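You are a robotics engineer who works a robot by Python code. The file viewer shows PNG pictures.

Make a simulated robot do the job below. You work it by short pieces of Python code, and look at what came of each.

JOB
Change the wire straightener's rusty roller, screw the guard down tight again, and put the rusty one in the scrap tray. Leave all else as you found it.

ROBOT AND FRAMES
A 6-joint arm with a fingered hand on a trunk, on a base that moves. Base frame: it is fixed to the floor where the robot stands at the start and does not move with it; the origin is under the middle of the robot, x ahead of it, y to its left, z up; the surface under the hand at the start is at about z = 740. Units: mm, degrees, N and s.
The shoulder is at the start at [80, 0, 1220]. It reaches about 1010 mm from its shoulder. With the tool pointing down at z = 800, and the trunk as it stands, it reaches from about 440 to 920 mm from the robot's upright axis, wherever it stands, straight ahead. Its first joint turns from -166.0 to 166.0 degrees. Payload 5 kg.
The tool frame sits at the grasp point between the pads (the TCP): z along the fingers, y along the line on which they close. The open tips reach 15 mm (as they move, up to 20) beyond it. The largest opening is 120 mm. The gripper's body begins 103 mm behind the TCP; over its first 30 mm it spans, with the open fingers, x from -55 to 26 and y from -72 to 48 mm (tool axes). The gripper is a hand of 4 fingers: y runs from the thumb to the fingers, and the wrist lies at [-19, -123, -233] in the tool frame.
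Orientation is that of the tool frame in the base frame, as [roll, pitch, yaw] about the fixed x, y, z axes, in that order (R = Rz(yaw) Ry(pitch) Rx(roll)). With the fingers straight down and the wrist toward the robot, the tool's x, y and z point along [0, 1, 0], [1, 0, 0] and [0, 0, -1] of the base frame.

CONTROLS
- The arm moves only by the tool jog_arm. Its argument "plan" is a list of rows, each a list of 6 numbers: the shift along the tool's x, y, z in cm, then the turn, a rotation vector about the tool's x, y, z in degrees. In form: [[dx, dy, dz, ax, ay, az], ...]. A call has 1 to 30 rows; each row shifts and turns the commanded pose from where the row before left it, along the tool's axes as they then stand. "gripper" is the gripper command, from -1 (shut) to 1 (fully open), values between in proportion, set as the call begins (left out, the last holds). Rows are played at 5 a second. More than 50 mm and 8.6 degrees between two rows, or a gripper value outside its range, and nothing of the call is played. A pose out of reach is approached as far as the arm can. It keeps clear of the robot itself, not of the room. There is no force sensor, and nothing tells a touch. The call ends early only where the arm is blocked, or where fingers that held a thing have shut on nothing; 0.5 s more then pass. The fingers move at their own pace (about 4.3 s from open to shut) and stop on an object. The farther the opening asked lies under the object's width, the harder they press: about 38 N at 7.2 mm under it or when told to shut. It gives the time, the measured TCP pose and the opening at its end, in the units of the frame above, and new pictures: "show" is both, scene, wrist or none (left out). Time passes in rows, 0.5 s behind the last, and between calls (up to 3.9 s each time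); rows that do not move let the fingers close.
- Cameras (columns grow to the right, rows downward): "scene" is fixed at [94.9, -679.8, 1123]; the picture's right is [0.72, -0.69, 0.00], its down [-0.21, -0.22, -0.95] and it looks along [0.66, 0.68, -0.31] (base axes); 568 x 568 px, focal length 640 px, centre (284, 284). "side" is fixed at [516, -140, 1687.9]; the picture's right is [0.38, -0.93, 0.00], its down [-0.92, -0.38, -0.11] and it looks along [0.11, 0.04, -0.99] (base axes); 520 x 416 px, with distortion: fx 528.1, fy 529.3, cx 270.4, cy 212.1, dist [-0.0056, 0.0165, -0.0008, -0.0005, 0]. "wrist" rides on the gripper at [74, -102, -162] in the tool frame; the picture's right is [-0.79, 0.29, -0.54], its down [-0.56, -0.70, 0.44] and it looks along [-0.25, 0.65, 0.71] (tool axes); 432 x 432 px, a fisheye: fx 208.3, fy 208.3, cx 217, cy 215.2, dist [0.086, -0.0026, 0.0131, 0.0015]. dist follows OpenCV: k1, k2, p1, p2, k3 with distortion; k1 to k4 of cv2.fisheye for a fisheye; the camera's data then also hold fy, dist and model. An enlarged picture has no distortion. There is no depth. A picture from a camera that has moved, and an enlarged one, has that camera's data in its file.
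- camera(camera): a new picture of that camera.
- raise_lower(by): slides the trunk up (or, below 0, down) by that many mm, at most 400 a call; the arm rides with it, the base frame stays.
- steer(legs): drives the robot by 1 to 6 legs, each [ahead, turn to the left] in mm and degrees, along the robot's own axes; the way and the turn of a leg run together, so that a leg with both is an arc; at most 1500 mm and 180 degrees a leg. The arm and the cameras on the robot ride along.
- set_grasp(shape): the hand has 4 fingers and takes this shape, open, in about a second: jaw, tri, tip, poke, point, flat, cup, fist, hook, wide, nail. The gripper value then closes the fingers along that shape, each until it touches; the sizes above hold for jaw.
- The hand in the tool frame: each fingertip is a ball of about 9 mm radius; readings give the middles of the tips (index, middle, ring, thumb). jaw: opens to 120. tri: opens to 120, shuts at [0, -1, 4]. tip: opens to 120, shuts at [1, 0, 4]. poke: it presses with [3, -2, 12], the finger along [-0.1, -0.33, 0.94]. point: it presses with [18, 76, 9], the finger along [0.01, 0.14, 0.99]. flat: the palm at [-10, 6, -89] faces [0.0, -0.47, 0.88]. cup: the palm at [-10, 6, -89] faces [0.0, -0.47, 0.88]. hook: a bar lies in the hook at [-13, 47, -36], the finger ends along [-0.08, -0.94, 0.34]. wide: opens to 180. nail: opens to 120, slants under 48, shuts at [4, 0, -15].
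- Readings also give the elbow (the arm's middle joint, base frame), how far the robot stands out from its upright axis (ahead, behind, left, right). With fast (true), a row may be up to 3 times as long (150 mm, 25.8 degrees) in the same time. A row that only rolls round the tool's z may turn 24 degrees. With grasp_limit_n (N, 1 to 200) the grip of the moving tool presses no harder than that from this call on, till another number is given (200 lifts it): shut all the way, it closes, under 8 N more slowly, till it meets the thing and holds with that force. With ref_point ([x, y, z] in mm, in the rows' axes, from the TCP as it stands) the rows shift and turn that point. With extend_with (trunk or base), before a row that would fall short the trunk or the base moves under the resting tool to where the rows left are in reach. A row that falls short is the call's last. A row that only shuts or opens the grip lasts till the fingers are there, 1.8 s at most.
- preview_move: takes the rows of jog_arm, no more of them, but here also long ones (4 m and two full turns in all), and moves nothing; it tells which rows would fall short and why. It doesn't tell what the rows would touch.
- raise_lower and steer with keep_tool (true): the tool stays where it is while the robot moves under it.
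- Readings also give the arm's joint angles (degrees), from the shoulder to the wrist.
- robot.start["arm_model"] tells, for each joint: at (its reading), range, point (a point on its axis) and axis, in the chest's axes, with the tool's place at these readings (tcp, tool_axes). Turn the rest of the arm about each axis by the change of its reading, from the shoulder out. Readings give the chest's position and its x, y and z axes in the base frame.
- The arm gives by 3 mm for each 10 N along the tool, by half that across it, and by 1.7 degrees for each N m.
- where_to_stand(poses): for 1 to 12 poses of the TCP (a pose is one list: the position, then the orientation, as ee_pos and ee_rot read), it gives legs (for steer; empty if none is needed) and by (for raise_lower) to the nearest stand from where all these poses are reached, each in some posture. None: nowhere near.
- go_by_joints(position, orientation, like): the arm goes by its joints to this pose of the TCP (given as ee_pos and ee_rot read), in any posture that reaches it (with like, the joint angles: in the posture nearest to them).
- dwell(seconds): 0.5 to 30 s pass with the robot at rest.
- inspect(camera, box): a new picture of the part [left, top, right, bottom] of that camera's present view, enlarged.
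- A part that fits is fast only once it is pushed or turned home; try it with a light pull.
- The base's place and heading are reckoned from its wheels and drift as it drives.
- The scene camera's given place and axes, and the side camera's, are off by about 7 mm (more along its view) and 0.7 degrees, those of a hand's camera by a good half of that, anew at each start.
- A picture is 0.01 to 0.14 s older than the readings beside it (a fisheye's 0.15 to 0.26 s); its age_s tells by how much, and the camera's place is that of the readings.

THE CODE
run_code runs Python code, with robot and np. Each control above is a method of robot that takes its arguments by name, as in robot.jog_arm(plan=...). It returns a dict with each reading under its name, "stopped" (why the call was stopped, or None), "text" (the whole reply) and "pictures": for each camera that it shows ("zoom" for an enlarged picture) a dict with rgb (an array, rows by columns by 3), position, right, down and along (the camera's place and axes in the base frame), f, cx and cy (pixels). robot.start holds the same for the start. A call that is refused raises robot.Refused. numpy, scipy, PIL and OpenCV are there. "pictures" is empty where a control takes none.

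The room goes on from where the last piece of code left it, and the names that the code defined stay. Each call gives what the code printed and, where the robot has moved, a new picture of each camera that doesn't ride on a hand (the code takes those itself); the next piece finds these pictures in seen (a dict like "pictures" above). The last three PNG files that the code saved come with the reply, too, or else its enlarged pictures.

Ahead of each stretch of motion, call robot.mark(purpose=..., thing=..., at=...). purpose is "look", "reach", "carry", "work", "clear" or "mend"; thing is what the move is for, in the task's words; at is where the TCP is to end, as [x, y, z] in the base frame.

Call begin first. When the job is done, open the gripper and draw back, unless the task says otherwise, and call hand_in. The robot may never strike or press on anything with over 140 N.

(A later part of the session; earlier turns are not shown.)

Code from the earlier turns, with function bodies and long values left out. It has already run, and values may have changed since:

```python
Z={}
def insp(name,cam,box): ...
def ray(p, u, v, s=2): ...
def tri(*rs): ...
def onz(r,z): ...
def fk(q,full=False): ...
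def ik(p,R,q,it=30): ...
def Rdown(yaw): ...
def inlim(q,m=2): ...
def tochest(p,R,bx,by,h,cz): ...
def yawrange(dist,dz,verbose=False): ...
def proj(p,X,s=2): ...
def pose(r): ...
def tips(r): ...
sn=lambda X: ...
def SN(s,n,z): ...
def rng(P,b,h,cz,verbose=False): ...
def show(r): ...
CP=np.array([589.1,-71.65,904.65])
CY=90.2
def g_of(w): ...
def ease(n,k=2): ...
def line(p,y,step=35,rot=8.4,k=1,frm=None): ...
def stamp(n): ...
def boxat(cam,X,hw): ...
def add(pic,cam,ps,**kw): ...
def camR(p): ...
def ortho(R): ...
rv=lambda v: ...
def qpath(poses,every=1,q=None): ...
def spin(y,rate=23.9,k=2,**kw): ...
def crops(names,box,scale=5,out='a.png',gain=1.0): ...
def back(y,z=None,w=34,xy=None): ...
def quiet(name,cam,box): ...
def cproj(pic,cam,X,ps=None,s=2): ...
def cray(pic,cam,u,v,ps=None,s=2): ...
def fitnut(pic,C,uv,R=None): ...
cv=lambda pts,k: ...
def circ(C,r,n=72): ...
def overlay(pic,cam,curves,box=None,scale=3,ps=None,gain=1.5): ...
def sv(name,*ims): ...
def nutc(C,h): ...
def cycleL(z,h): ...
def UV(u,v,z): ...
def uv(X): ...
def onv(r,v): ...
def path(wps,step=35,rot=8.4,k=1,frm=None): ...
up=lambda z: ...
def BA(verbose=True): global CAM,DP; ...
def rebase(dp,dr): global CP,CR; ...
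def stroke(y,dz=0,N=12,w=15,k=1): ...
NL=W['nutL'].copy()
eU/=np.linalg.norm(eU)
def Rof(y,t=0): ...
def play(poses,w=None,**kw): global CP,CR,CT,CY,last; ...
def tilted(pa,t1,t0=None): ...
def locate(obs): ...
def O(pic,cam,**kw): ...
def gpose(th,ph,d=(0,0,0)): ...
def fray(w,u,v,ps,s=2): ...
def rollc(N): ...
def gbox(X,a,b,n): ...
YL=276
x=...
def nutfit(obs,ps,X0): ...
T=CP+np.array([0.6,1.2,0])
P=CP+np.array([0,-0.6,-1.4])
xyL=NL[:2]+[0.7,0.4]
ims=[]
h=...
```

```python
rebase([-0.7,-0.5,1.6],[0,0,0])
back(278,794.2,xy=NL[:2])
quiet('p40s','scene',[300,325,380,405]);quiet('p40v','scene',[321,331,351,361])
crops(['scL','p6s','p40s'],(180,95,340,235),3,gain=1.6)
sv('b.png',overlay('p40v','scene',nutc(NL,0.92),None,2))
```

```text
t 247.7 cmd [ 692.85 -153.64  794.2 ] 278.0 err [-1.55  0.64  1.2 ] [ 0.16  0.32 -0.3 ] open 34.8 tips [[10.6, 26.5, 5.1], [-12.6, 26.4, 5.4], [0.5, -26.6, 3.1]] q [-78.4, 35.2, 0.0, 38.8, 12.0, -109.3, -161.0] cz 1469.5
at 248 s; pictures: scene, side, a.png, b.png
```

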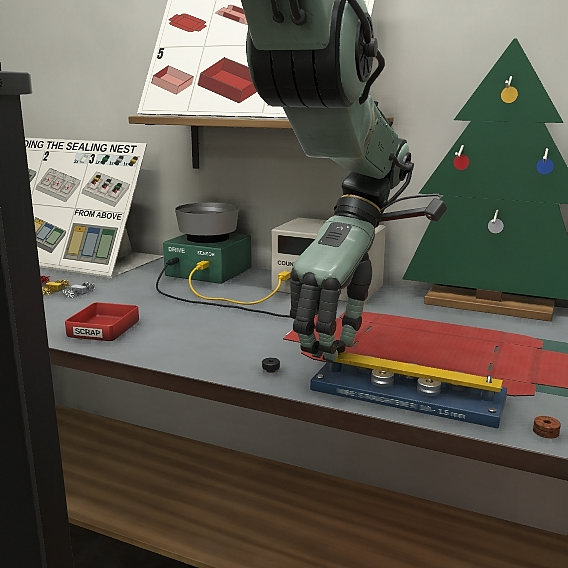

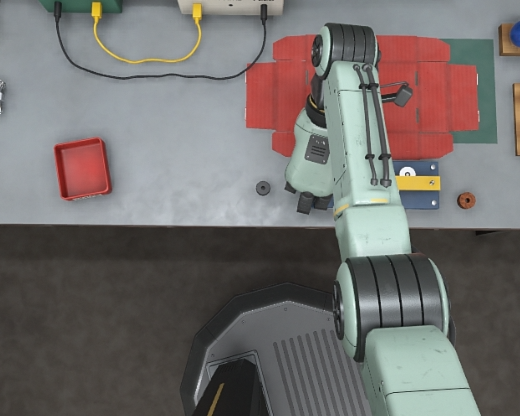

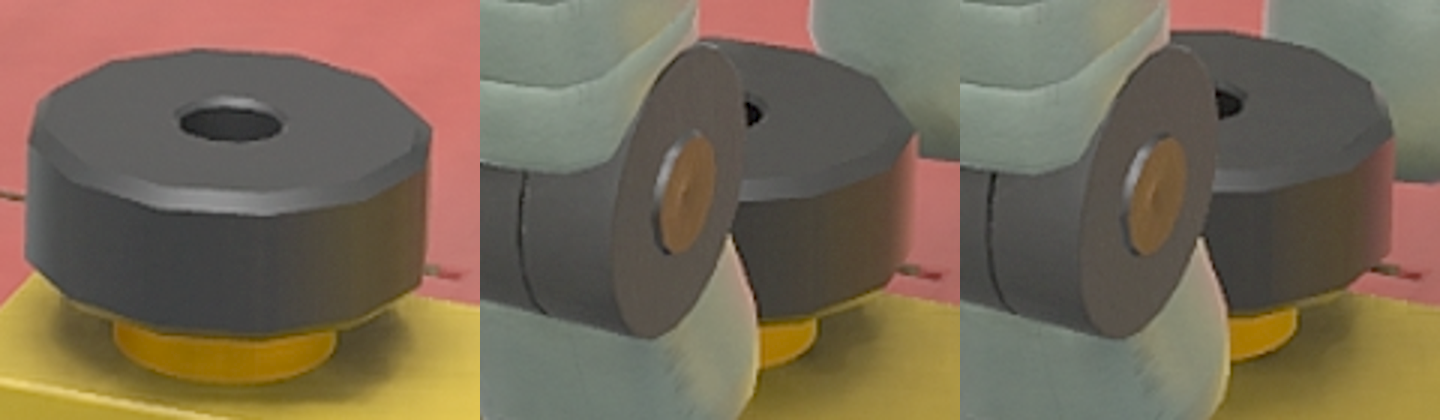

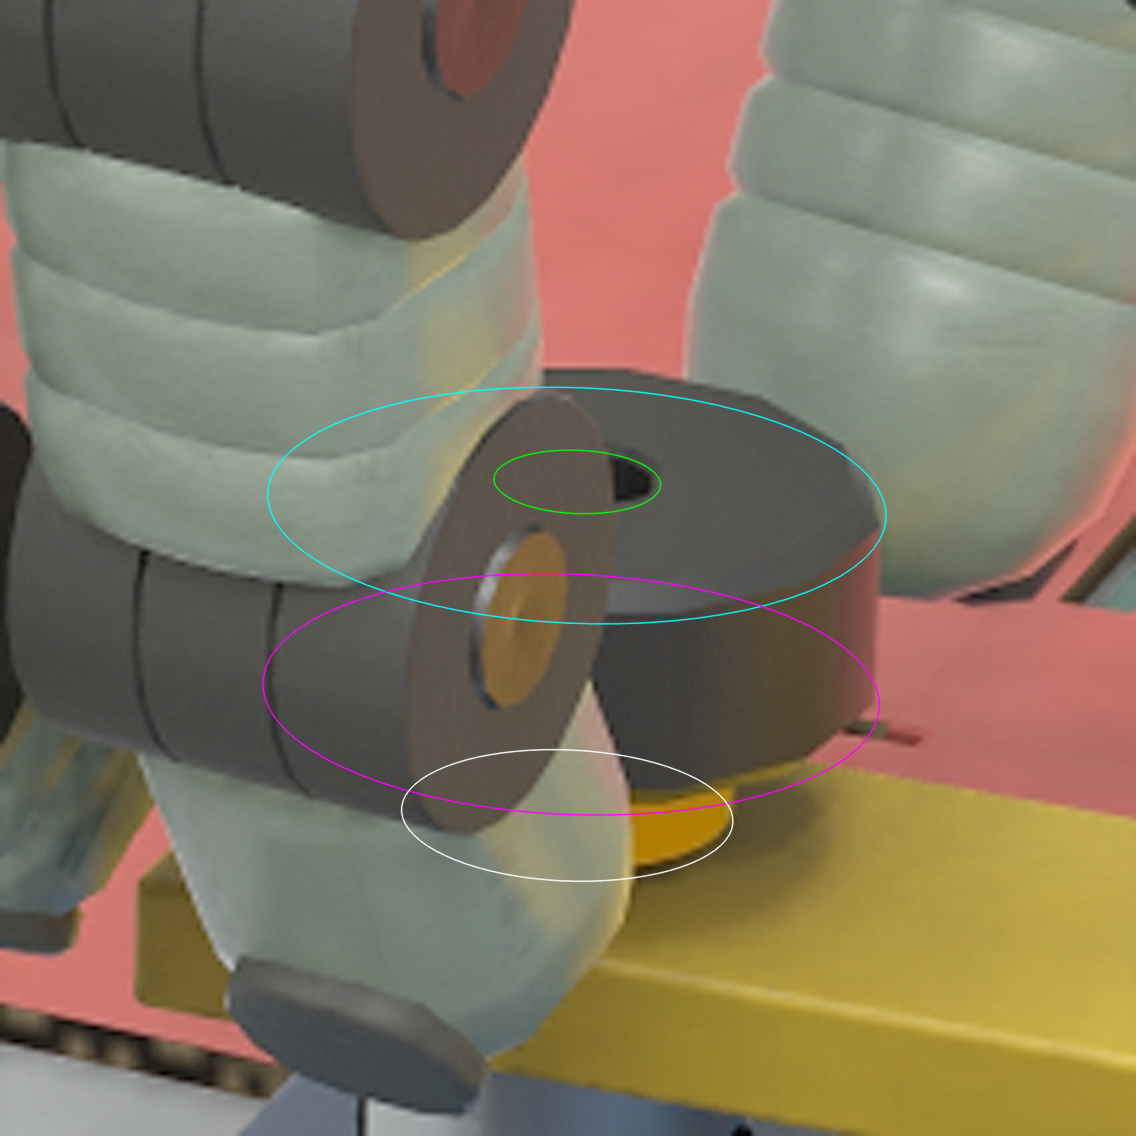

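```python
stroke(-34,0,N=12,w=15)
rebase([-0.5,0.1,0.6],[0,0,-0.15])
back(278,794.0,xy=NL[:2])
quiet('p41s','scene',[300,325,380,405])
play([(CP.copy(),CY)],w=11,grasp_limit_n=38)
quiet('p41u','wrist',[196,234,238,276])
play(line(CP,95,rot=23.9,k=1))
quiet('p42u','wrist',[196,234,238,276]);quiet('p42s','scene',[300,325,380,405])
crops(['scL','p41s','p42s'],(180,95,340,235),3,gain=1.6)
crops(['p41u','p42u'],(0,0,432,432),2,'b.png',2.0)
```

```text
t 253.4 cmd [ 692.85 -153.64  794.2 ] -34.0 err [-0.55  0.44 -0.3 ] [-0.75 -0.21 -0.6 ] open 18.7 tips [[10.9, 16.8, 3.0], [-12.3, 15.9, 4.5], [0.3, -19.6, 3.7]] q [-88.6, 31.3, 0.0, 45.5, -12.6, -112.1, 160.4] cz 1468.5
t 258.3 cmd [ 692.85 -153.64  794.  ] 278.0 err [-1.25 -0.56  0.7 ] [ 0.48  0.17 -0.4 ] open 35.9 tips [[10.9, 26.0, 4.6], [-10.7, 25.9, 3.5], [0.1, -26.9, 2.4]] q [-78.2, 35.0, 0.0, 39.2, 12.0, -109.3, -161.3] cz 1468.8
t 259.6 cmd [ 692.85 -153.64  794.  ] 278.0 err [-0.05 -0.76  0.8 ] [ 0.09  0.11 -0.5 ] open 17.9 tips [[12.2, 15.1, 2.8], [-10.7, 16.6, 2.6], [1.2, -18.4, 3.2]] q [-78.2, 35.1, 0.0, 39.0, 11.9, -109.1, -161.1] cz 1468.8
t 262.7 cmd [ 692.85 -153.64  794.  ] 95.0 err [-2.35  0.04 -0.2 ] [ 0.32 -0.17 -0.5 ] open 17.9 tips [[11.1, 15.8, 2.6], [-10.7, 16.6, 2.6], [0.9, -18.2, 2.8]] q [-86.7, -5.6, 0.0, 96.3, -20.5, -59.0, 35.8] cz 1468.6
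at 263 s; pictures: scene, side, a.png, b.png
```

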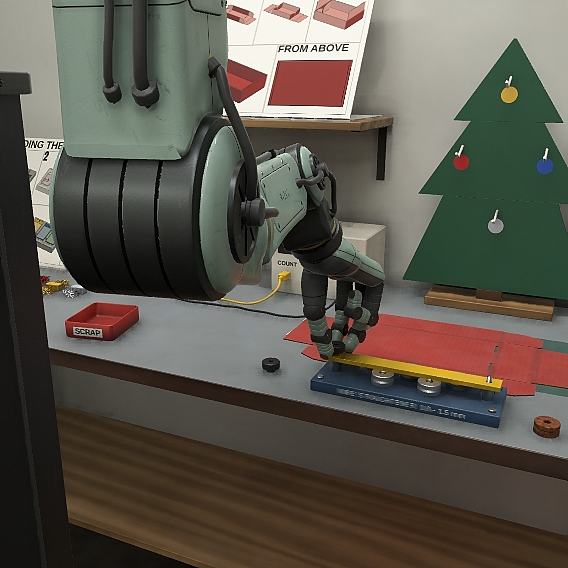

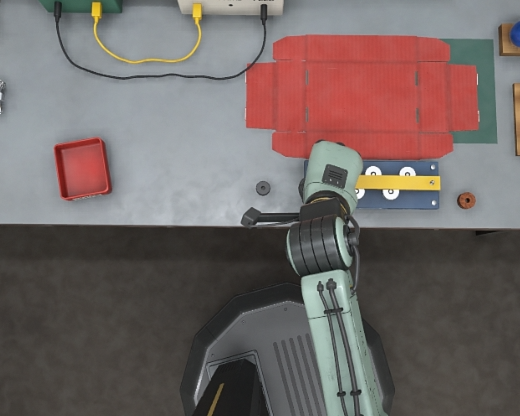

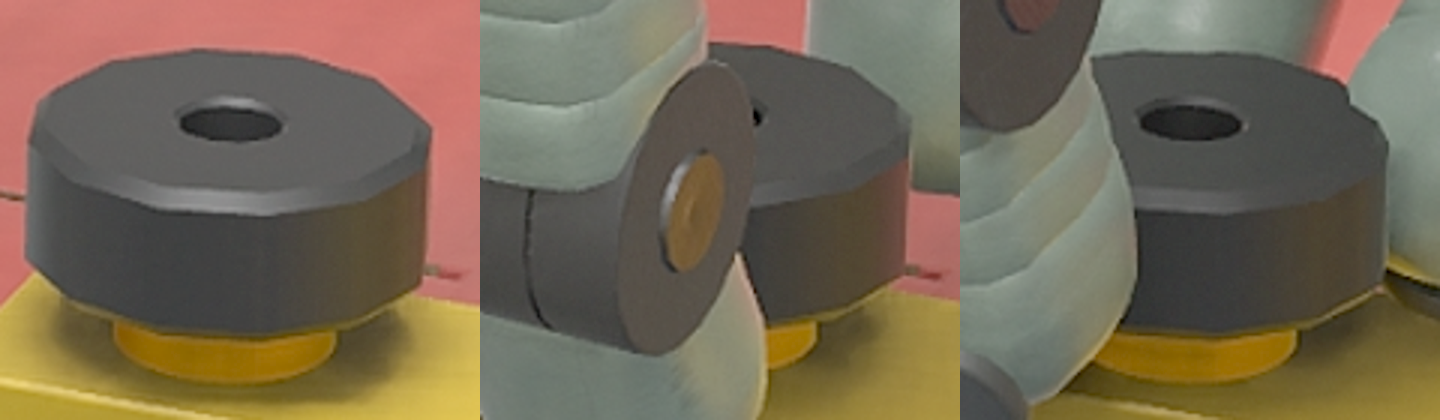

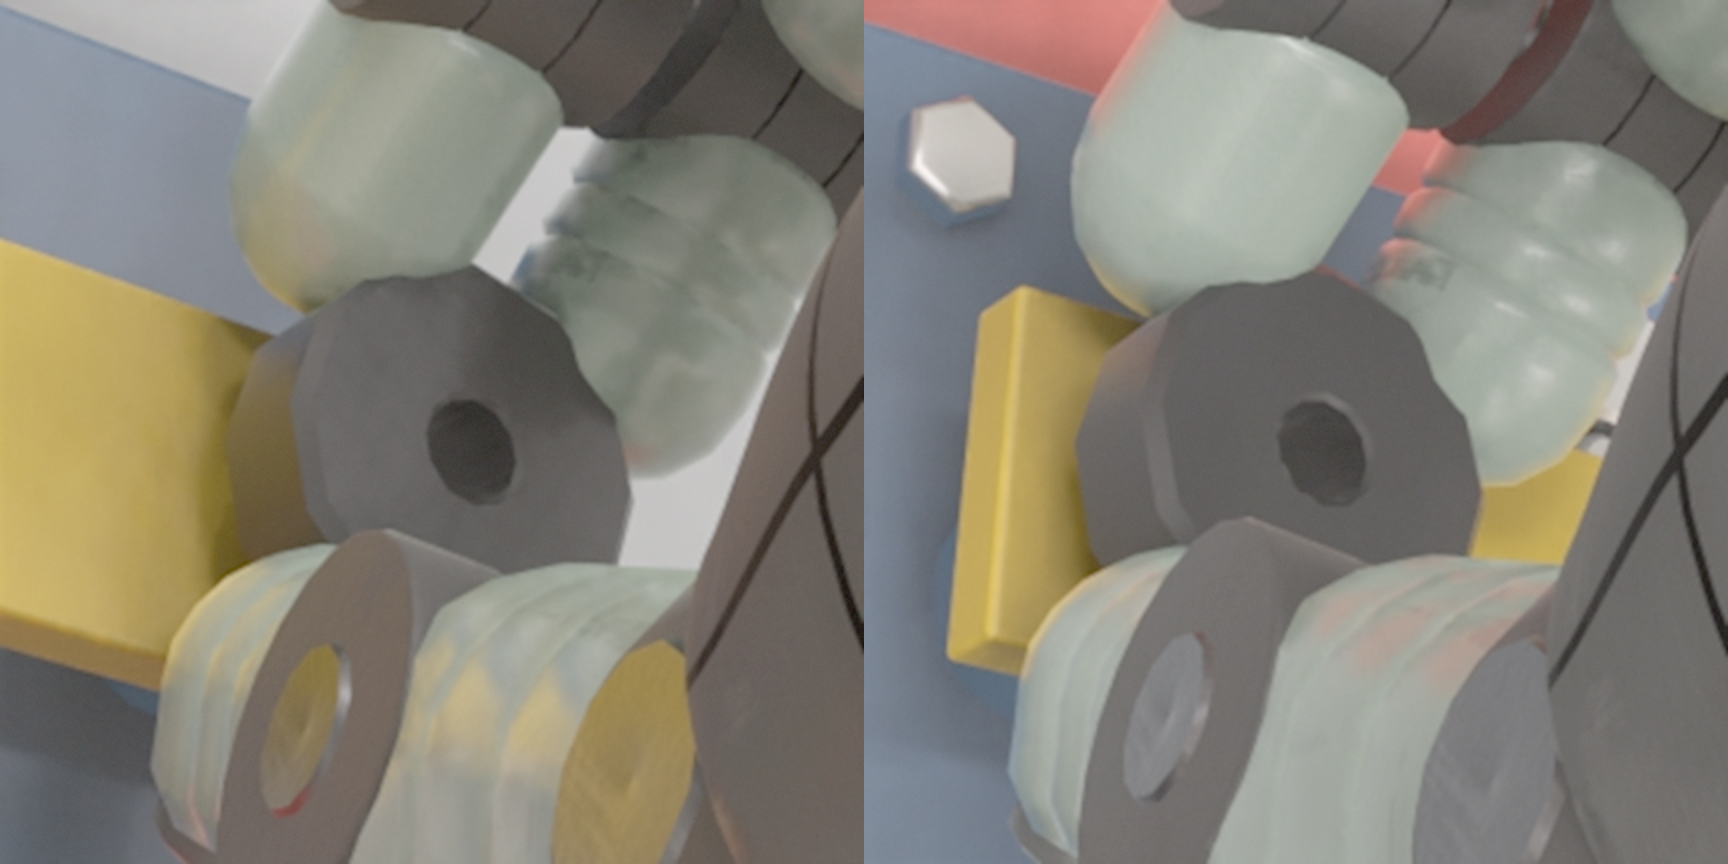

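```python
from scipy.ndimage import map_coordinates,gaussian_filter
def phase(pic,cam,Cn,ps=None,hs=np.arange(-0.4,0.61,0.1)):
    im=np.log(gaussian_filter(Z[pic]['rgb'].astype(float),(0.8,0.8,0))+12)
    res=[]
    for th in np.arange(0,30,1.0):
        best=(-1,)
        for hh in hs:
          for dx in (-0.2,0,0.2):
            tot=0
            for r,z,front in ((12.1,0,0),(13,-1,1),(13,-9.1,1)):
                a=np.radians(th+30*np.arange(13));V=Cn+dx*eU+np.c_[r*np.cos(a),r*np.sin(a),np.full(13,z+hh)]
                P=cproj(pic,cam,V,ps,s=1)-0.5;d=np.diff(P,axis=0);L=np.linalg.norm(d,axis=1);n=np.c_[-d[:,1],d[:,0]]/L[:,None]
                m=(d[:,0]>0) if front else (d[:,0]<0)
                t=np.linspace(0.03,0.97,12)[None,:,None];Q=(P[:-1,None]+d[:,None]*t)[m];nn=n[m][:,None]*0.8
                A=(Q+nn).reshape(-1,2)[:,::-1].T;B=(Q-nn).reshape(-1,2)[:,::-1].T
                g=sum(np.abs(map_coordinates(im[...,c],A,order=1)-map_coordinates(im[...,c],B,order=1)) for c in range(3))
                tot+=(np.sqrt(g).reshape(m.sum(),-1).mean(1)*L[m]).sum()
            best=max(best,(tot,th,hh,dx))
        res.append(best)
    b=max(res);return 'phase %.0f h %.2f dx %.1f'%b[1:]
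print('orig',phase('scL','scene',NL),'now',phase('p42s','scene',NL))
play([(CP.copy(),88),(CP.copy(),80),(CP.copy(),73)])
quiet('p43u','wrist',[196,234,238,276]);quiet('p43s','scene',[300,325,380,405]);print(phase('p43s','scene',NL))
crops(['scL','p42s','p43s'],(180,95,340,235),3,gain=1.6)
crops(['p42u','p43u'],(0,0,432,432),2,'b.png',2.0)
```

```text
orig phase 22 h -0.20 dx -0.2 now phase 26 h -0.20 dx -0.2
t 263.8 cmd [ 692.85 -153.64  794.  ] 73 err [-2.45  2.14 -0.7 ] [-0.18 -0.26 -0.6 ] open 17.8 tips [[11.9, 14.6, 3.4], [-10.7, 16.6, 2.6], [0.9, -18.2, 2.8]] q [-93.2, -1.5, 0.0, 92.1, -32.9, -72.1, 63.7] cz 1468.6
phase 3 h -0.20 dx -0.2
at 264 s; pictures: scene, side, a.png, b.png
```

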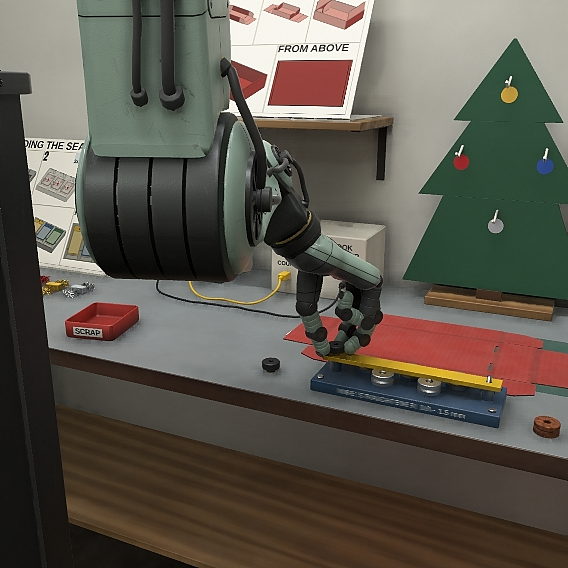

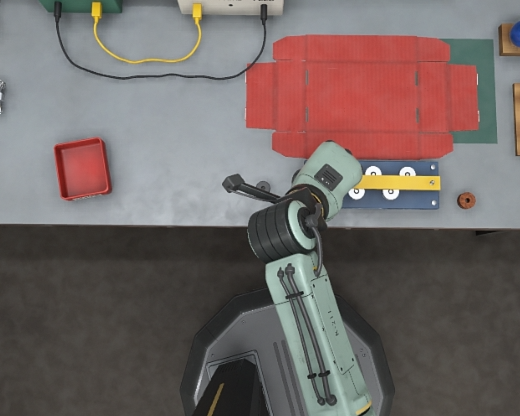

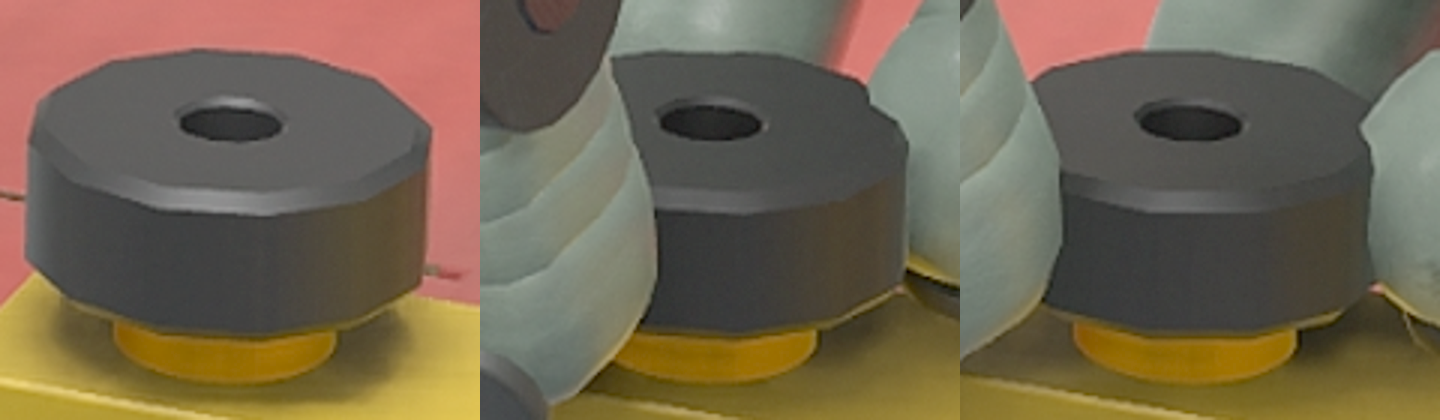

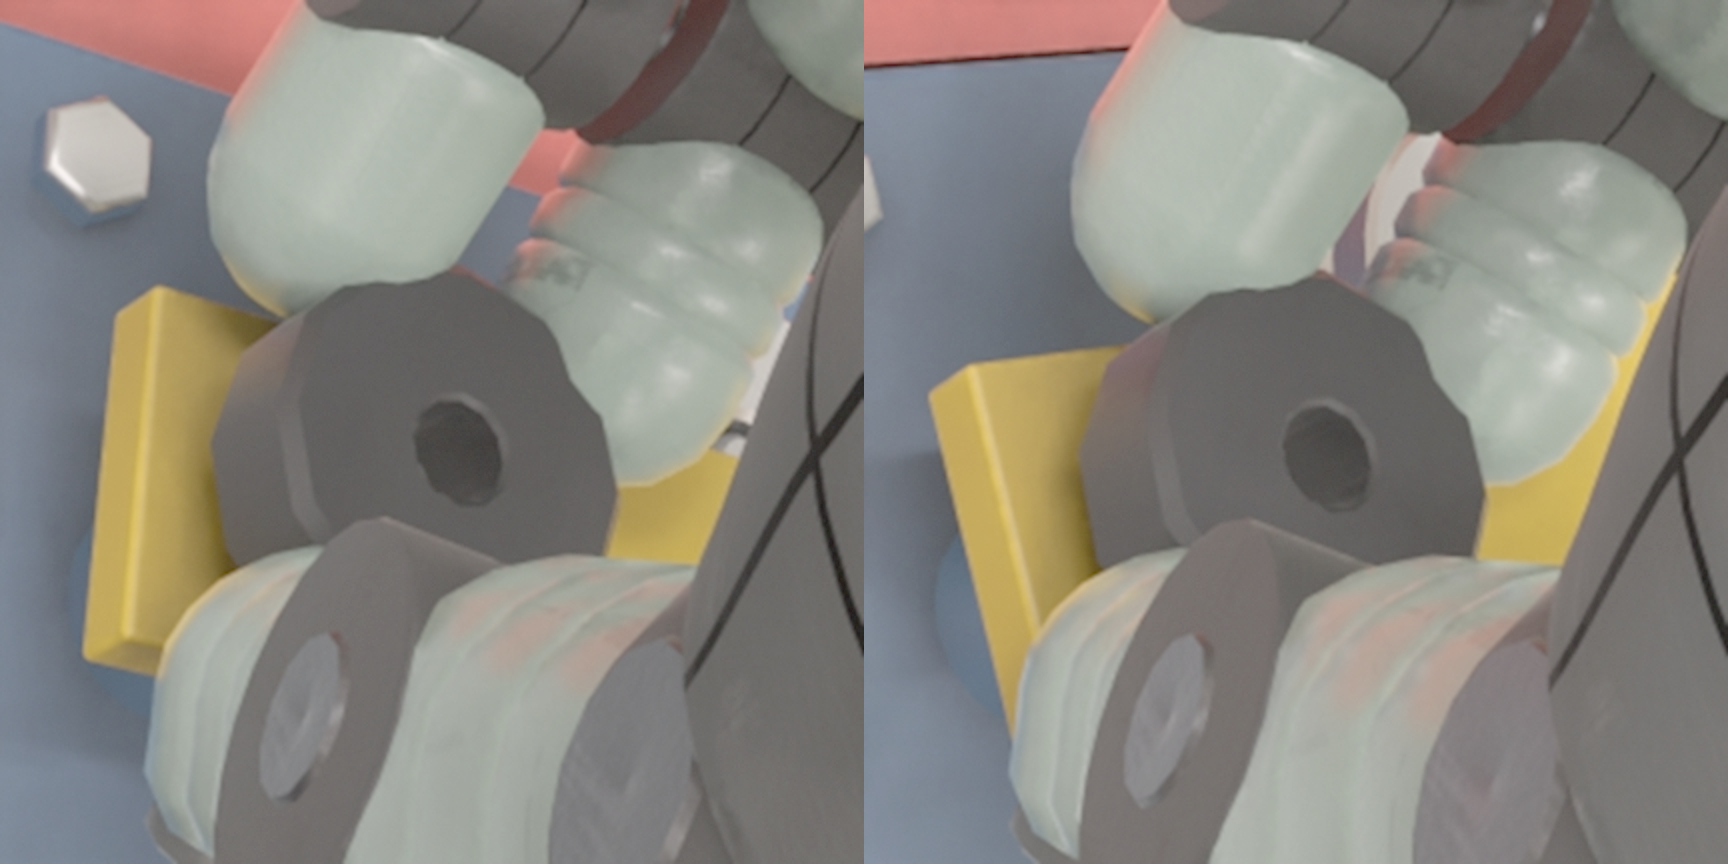

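```python
def nudge(tag,prev,Cn,box,cb,d=22):
    y=CY;play([(CP.copy(),y-d*u) for u in (0.33,0.68,1)])
    quiet(tag+'u','wrist',[196,234,238,276]);quiet(tag+'s','scene',box);print(phase(tag+'s','scene',Cn))
    crops([prev+'s',tag+'s'],cb,4,gain=1.6)
    crops([prev+'u',tag+'u'],(0,0,432,432),2,'b.png',2.0)
nudge('p44','p43',NL,[300,325,380,405],(180,95,340,235))
```

```text
t 264.8 cmd [ 692.85 -153.64  794.  ] 51 err [-0.85  2.44 -0.6 ] [ 0.06 -0.56 -0.4 ] open 17.8 tips [[11.7, 13.4, 2.9], [-10.8, 18.3, 4.1], [-1.9, -17.9, 1.7]] q [-96.3, 4.5, 0.0, 85.2, -37.0, -85.5, 85.3] cz 1468.9
phase 20 h -0.30 dx 0.0
at 265 s; pictures: scene, side, a.png, b.png
```

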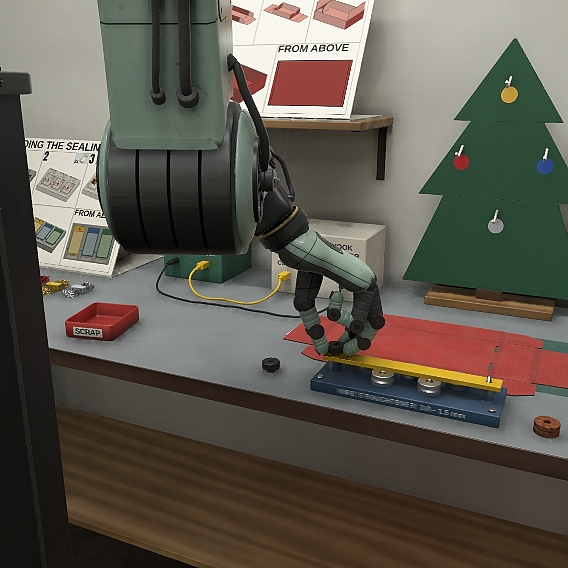

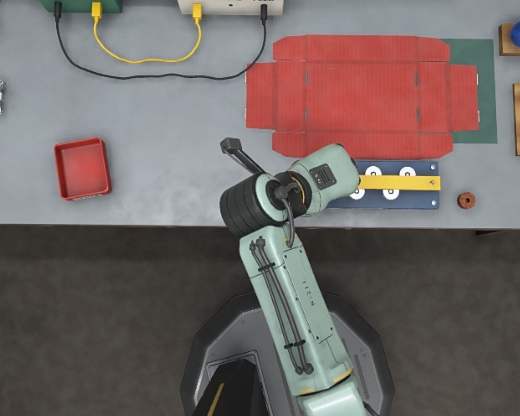

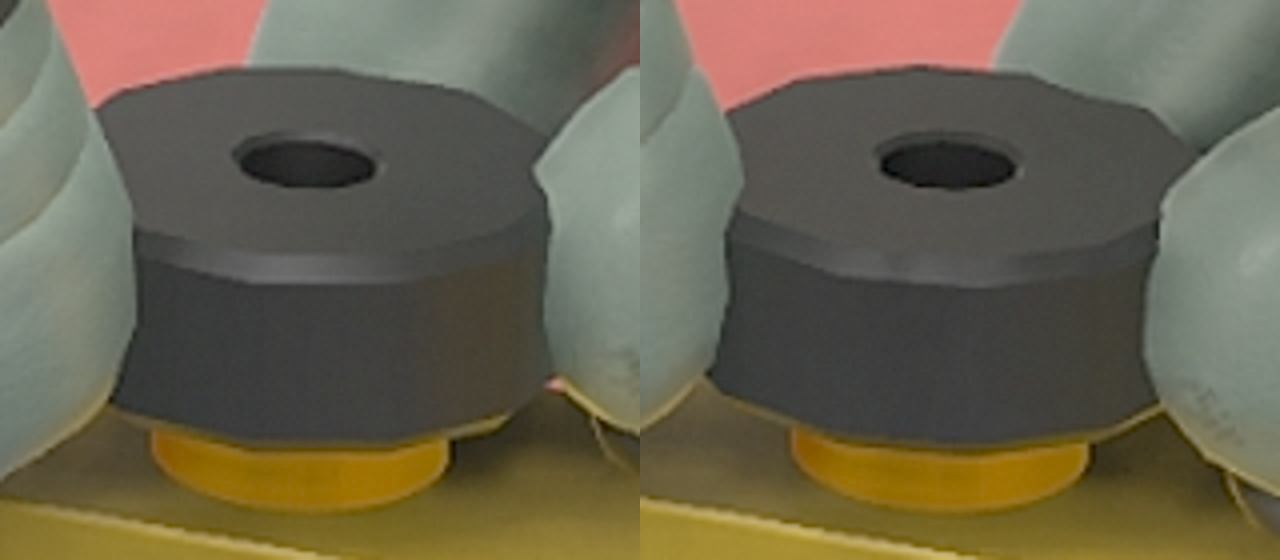

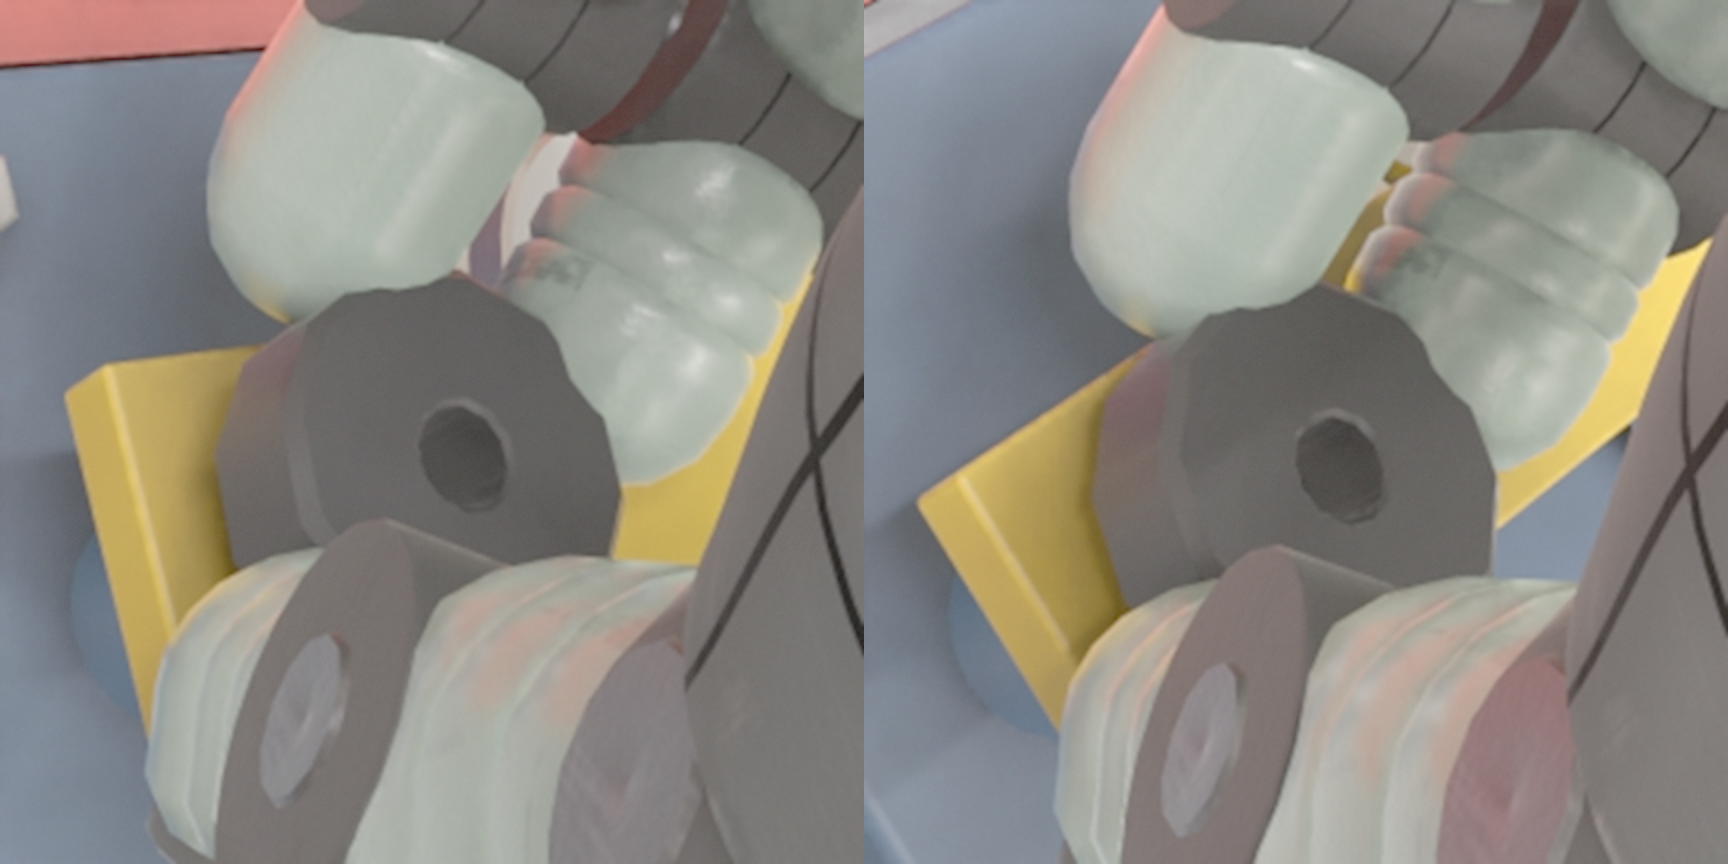

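```python
nudge('p45','p44',NL,[300,325,380,405],(180,95,340,235),d=24)
```

```text
t 266.0 cmd [ 692.85 -153.64  794.  ] 27 err [ 0.05  1.44 -0.1 ] [-0.04 -0.58 -0.2 ] open 17.8 tips [[11.7, 13.4, 2.9], [-10.8, 18.3, 4.1], [-1.9, -17.9, 1.7]] q [-96.7, 12.4, 0.0, 75.0, -35.7, -98.3, 106.3] cz 1468.4
phase 22 h -0.30 dx 0.0
at 266 s; pictures: scene, side, a.png, b.png
```

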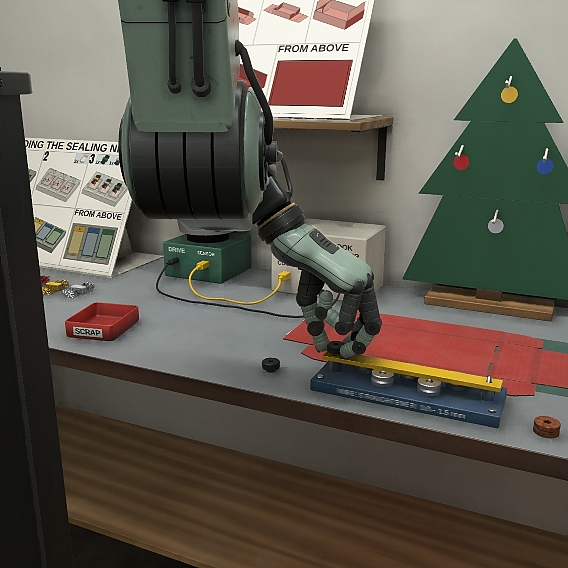

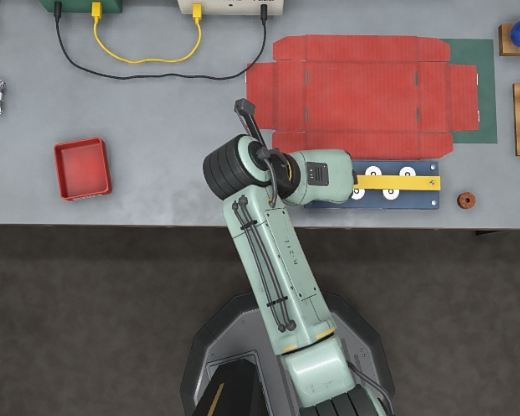

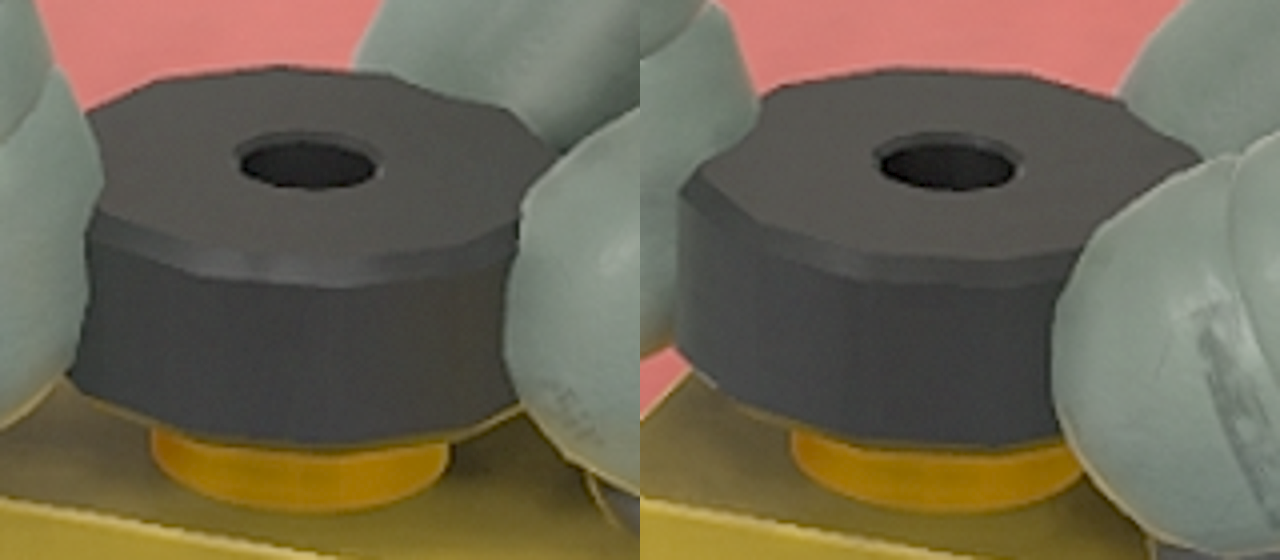

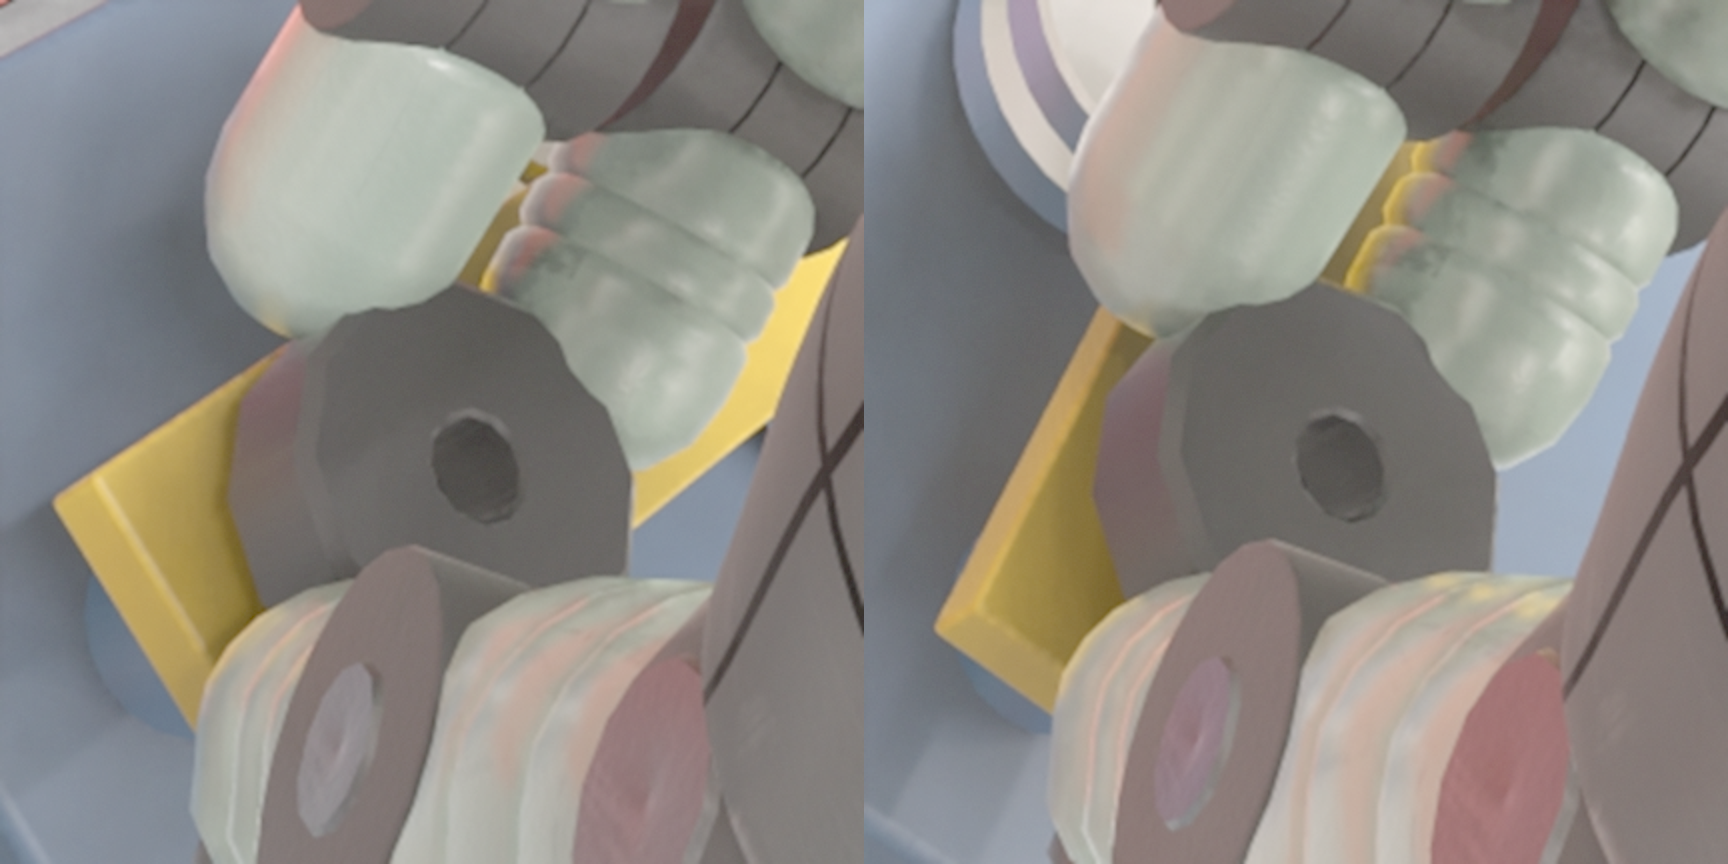

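```python
nudge('p46','p45',NL,[300,325,380,405],(180,95,340,235),d=20)
```

```text
t 267.0 cmd [ 692.85 -153.64  794.  ] 7 err [ 0.65  1.54 -1.4 ] [ 0.02 -0.2  -0.1 ] open 17.8 tips [[11.7, 13.4, 2.9], [-9.9, 18.7, 3.9], [-0.7, -18.0, 2.2]] q [-95.0, 18.9, 0.0, 65.7, -30.6, -106.0, 123.3] cz 1469.0
phase 3 h -0.30 dx 0.0
at 267 s; pictures: scene, side, a.png, b.png
```

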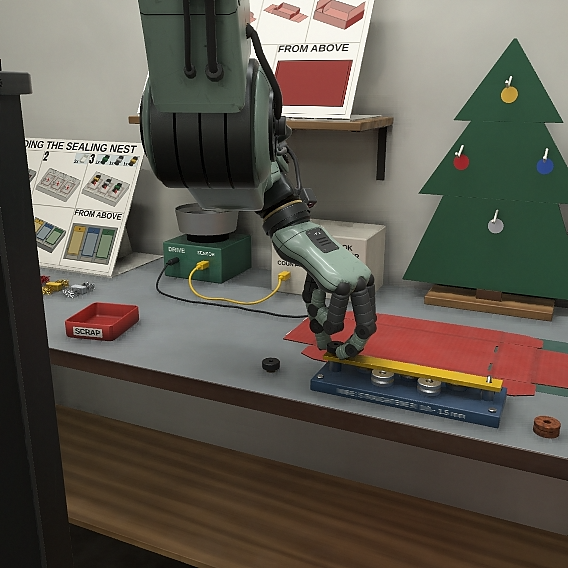

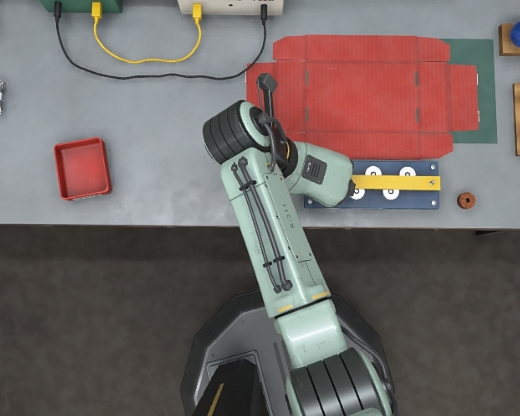

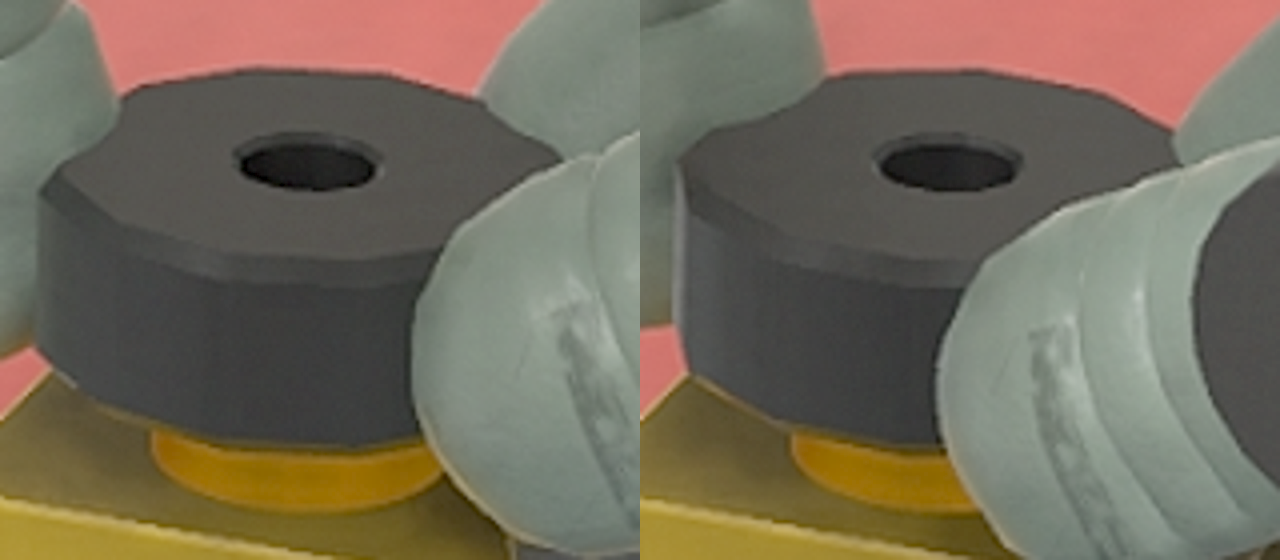

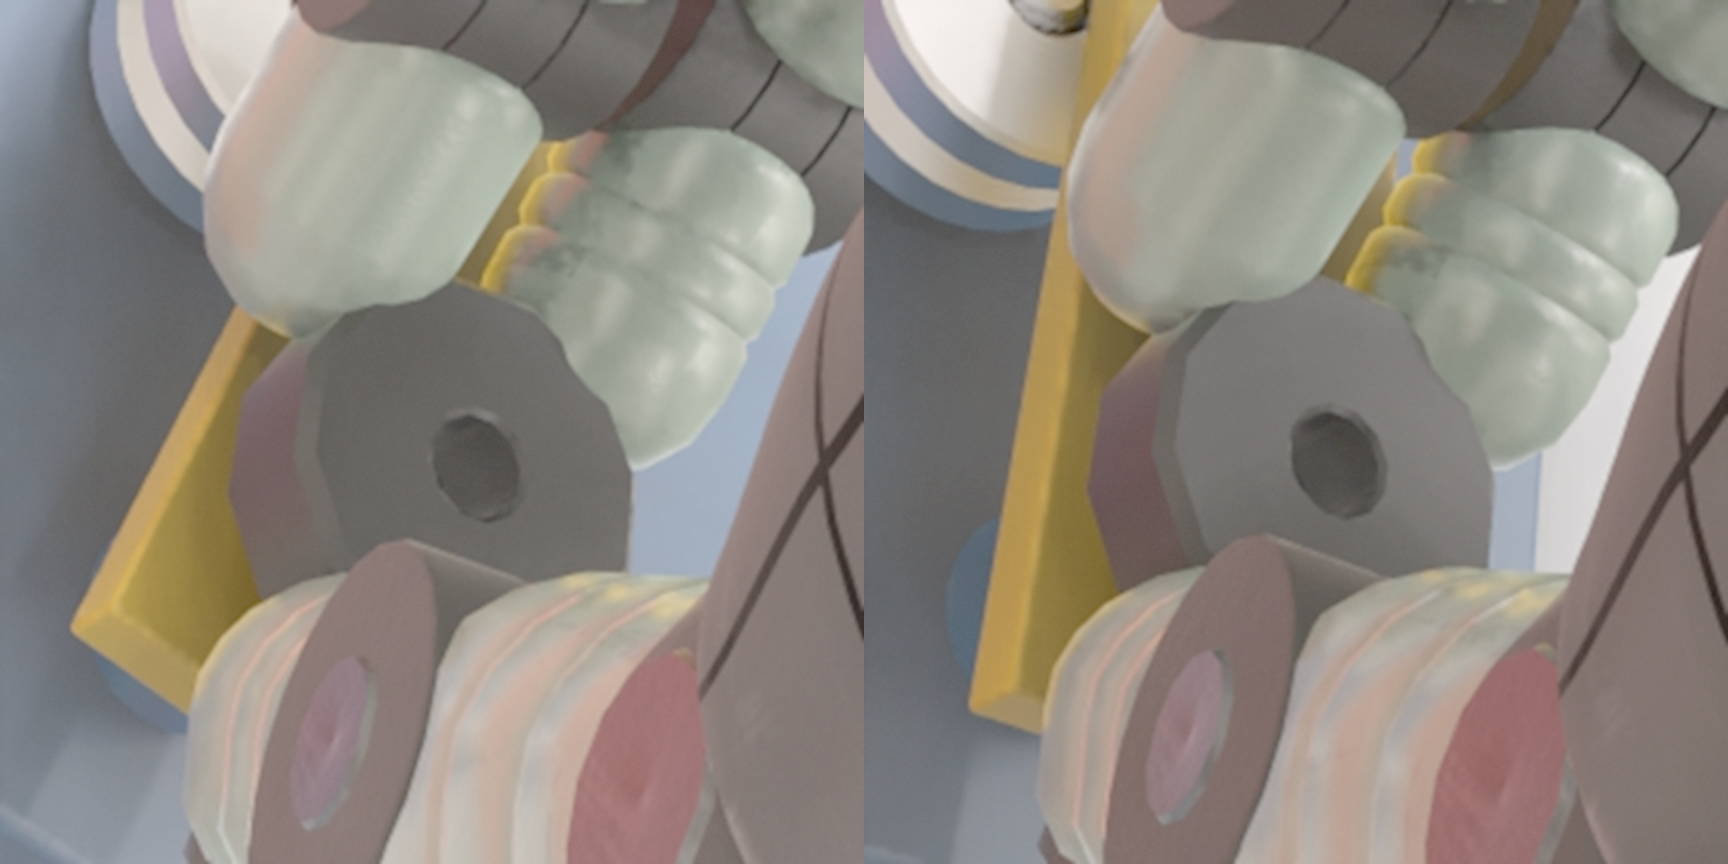

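```python
nudge('p47','p46',NL,[300,325,380,405],(180,95,340,235),d=20)
def holey(pic,c=(257,135),hw=(20,12)):
    im=Z[pic]['rgb'].astype(float).mean(2)[c[1]-hw[1]:c[1]+hw[1],c[0]-hw[0]:c[0]+hw[0]]
    col=im[:,hw[0]-5:hw[0]+5].mean(1);k=np.argmin(col);top=np.median(col[-2:]);lo=col[k:].min()
    return c[1]-hw[1]+k+np.clip((top-col[k:])/(top-lo),0,1).sum()
for n in ('scL','p42s','p43s','p44s','p45s','p46s','p47s'): print(n,round((holey(n)-holey('scL'))/4.87,3))
```

```text
t 268.0 cmd [ 692.85 -153.64  794.  ] -13 err [ 1.75  0.54 -1.3 ] [-0.04 -0.19  0.1 ] open 17.9 tips [[11.7, 13.4, 2.9], [-9.9, 18.7, 3.9], [-2.5, -18.2, 2.9]] q [-92.2, 25.2, 0.0, 56.1, -22.8, -110.5, 140.7] cz 1468.9
phase 15 h -0.40 dx -0.2
scL 0.0
p42s 0.028
p43s 0.256
p44s 0.31
p45s 0.394
p46s 0.27
p47s 0.354
at 268 s; pictures: scene, side, a.png, b.png
```

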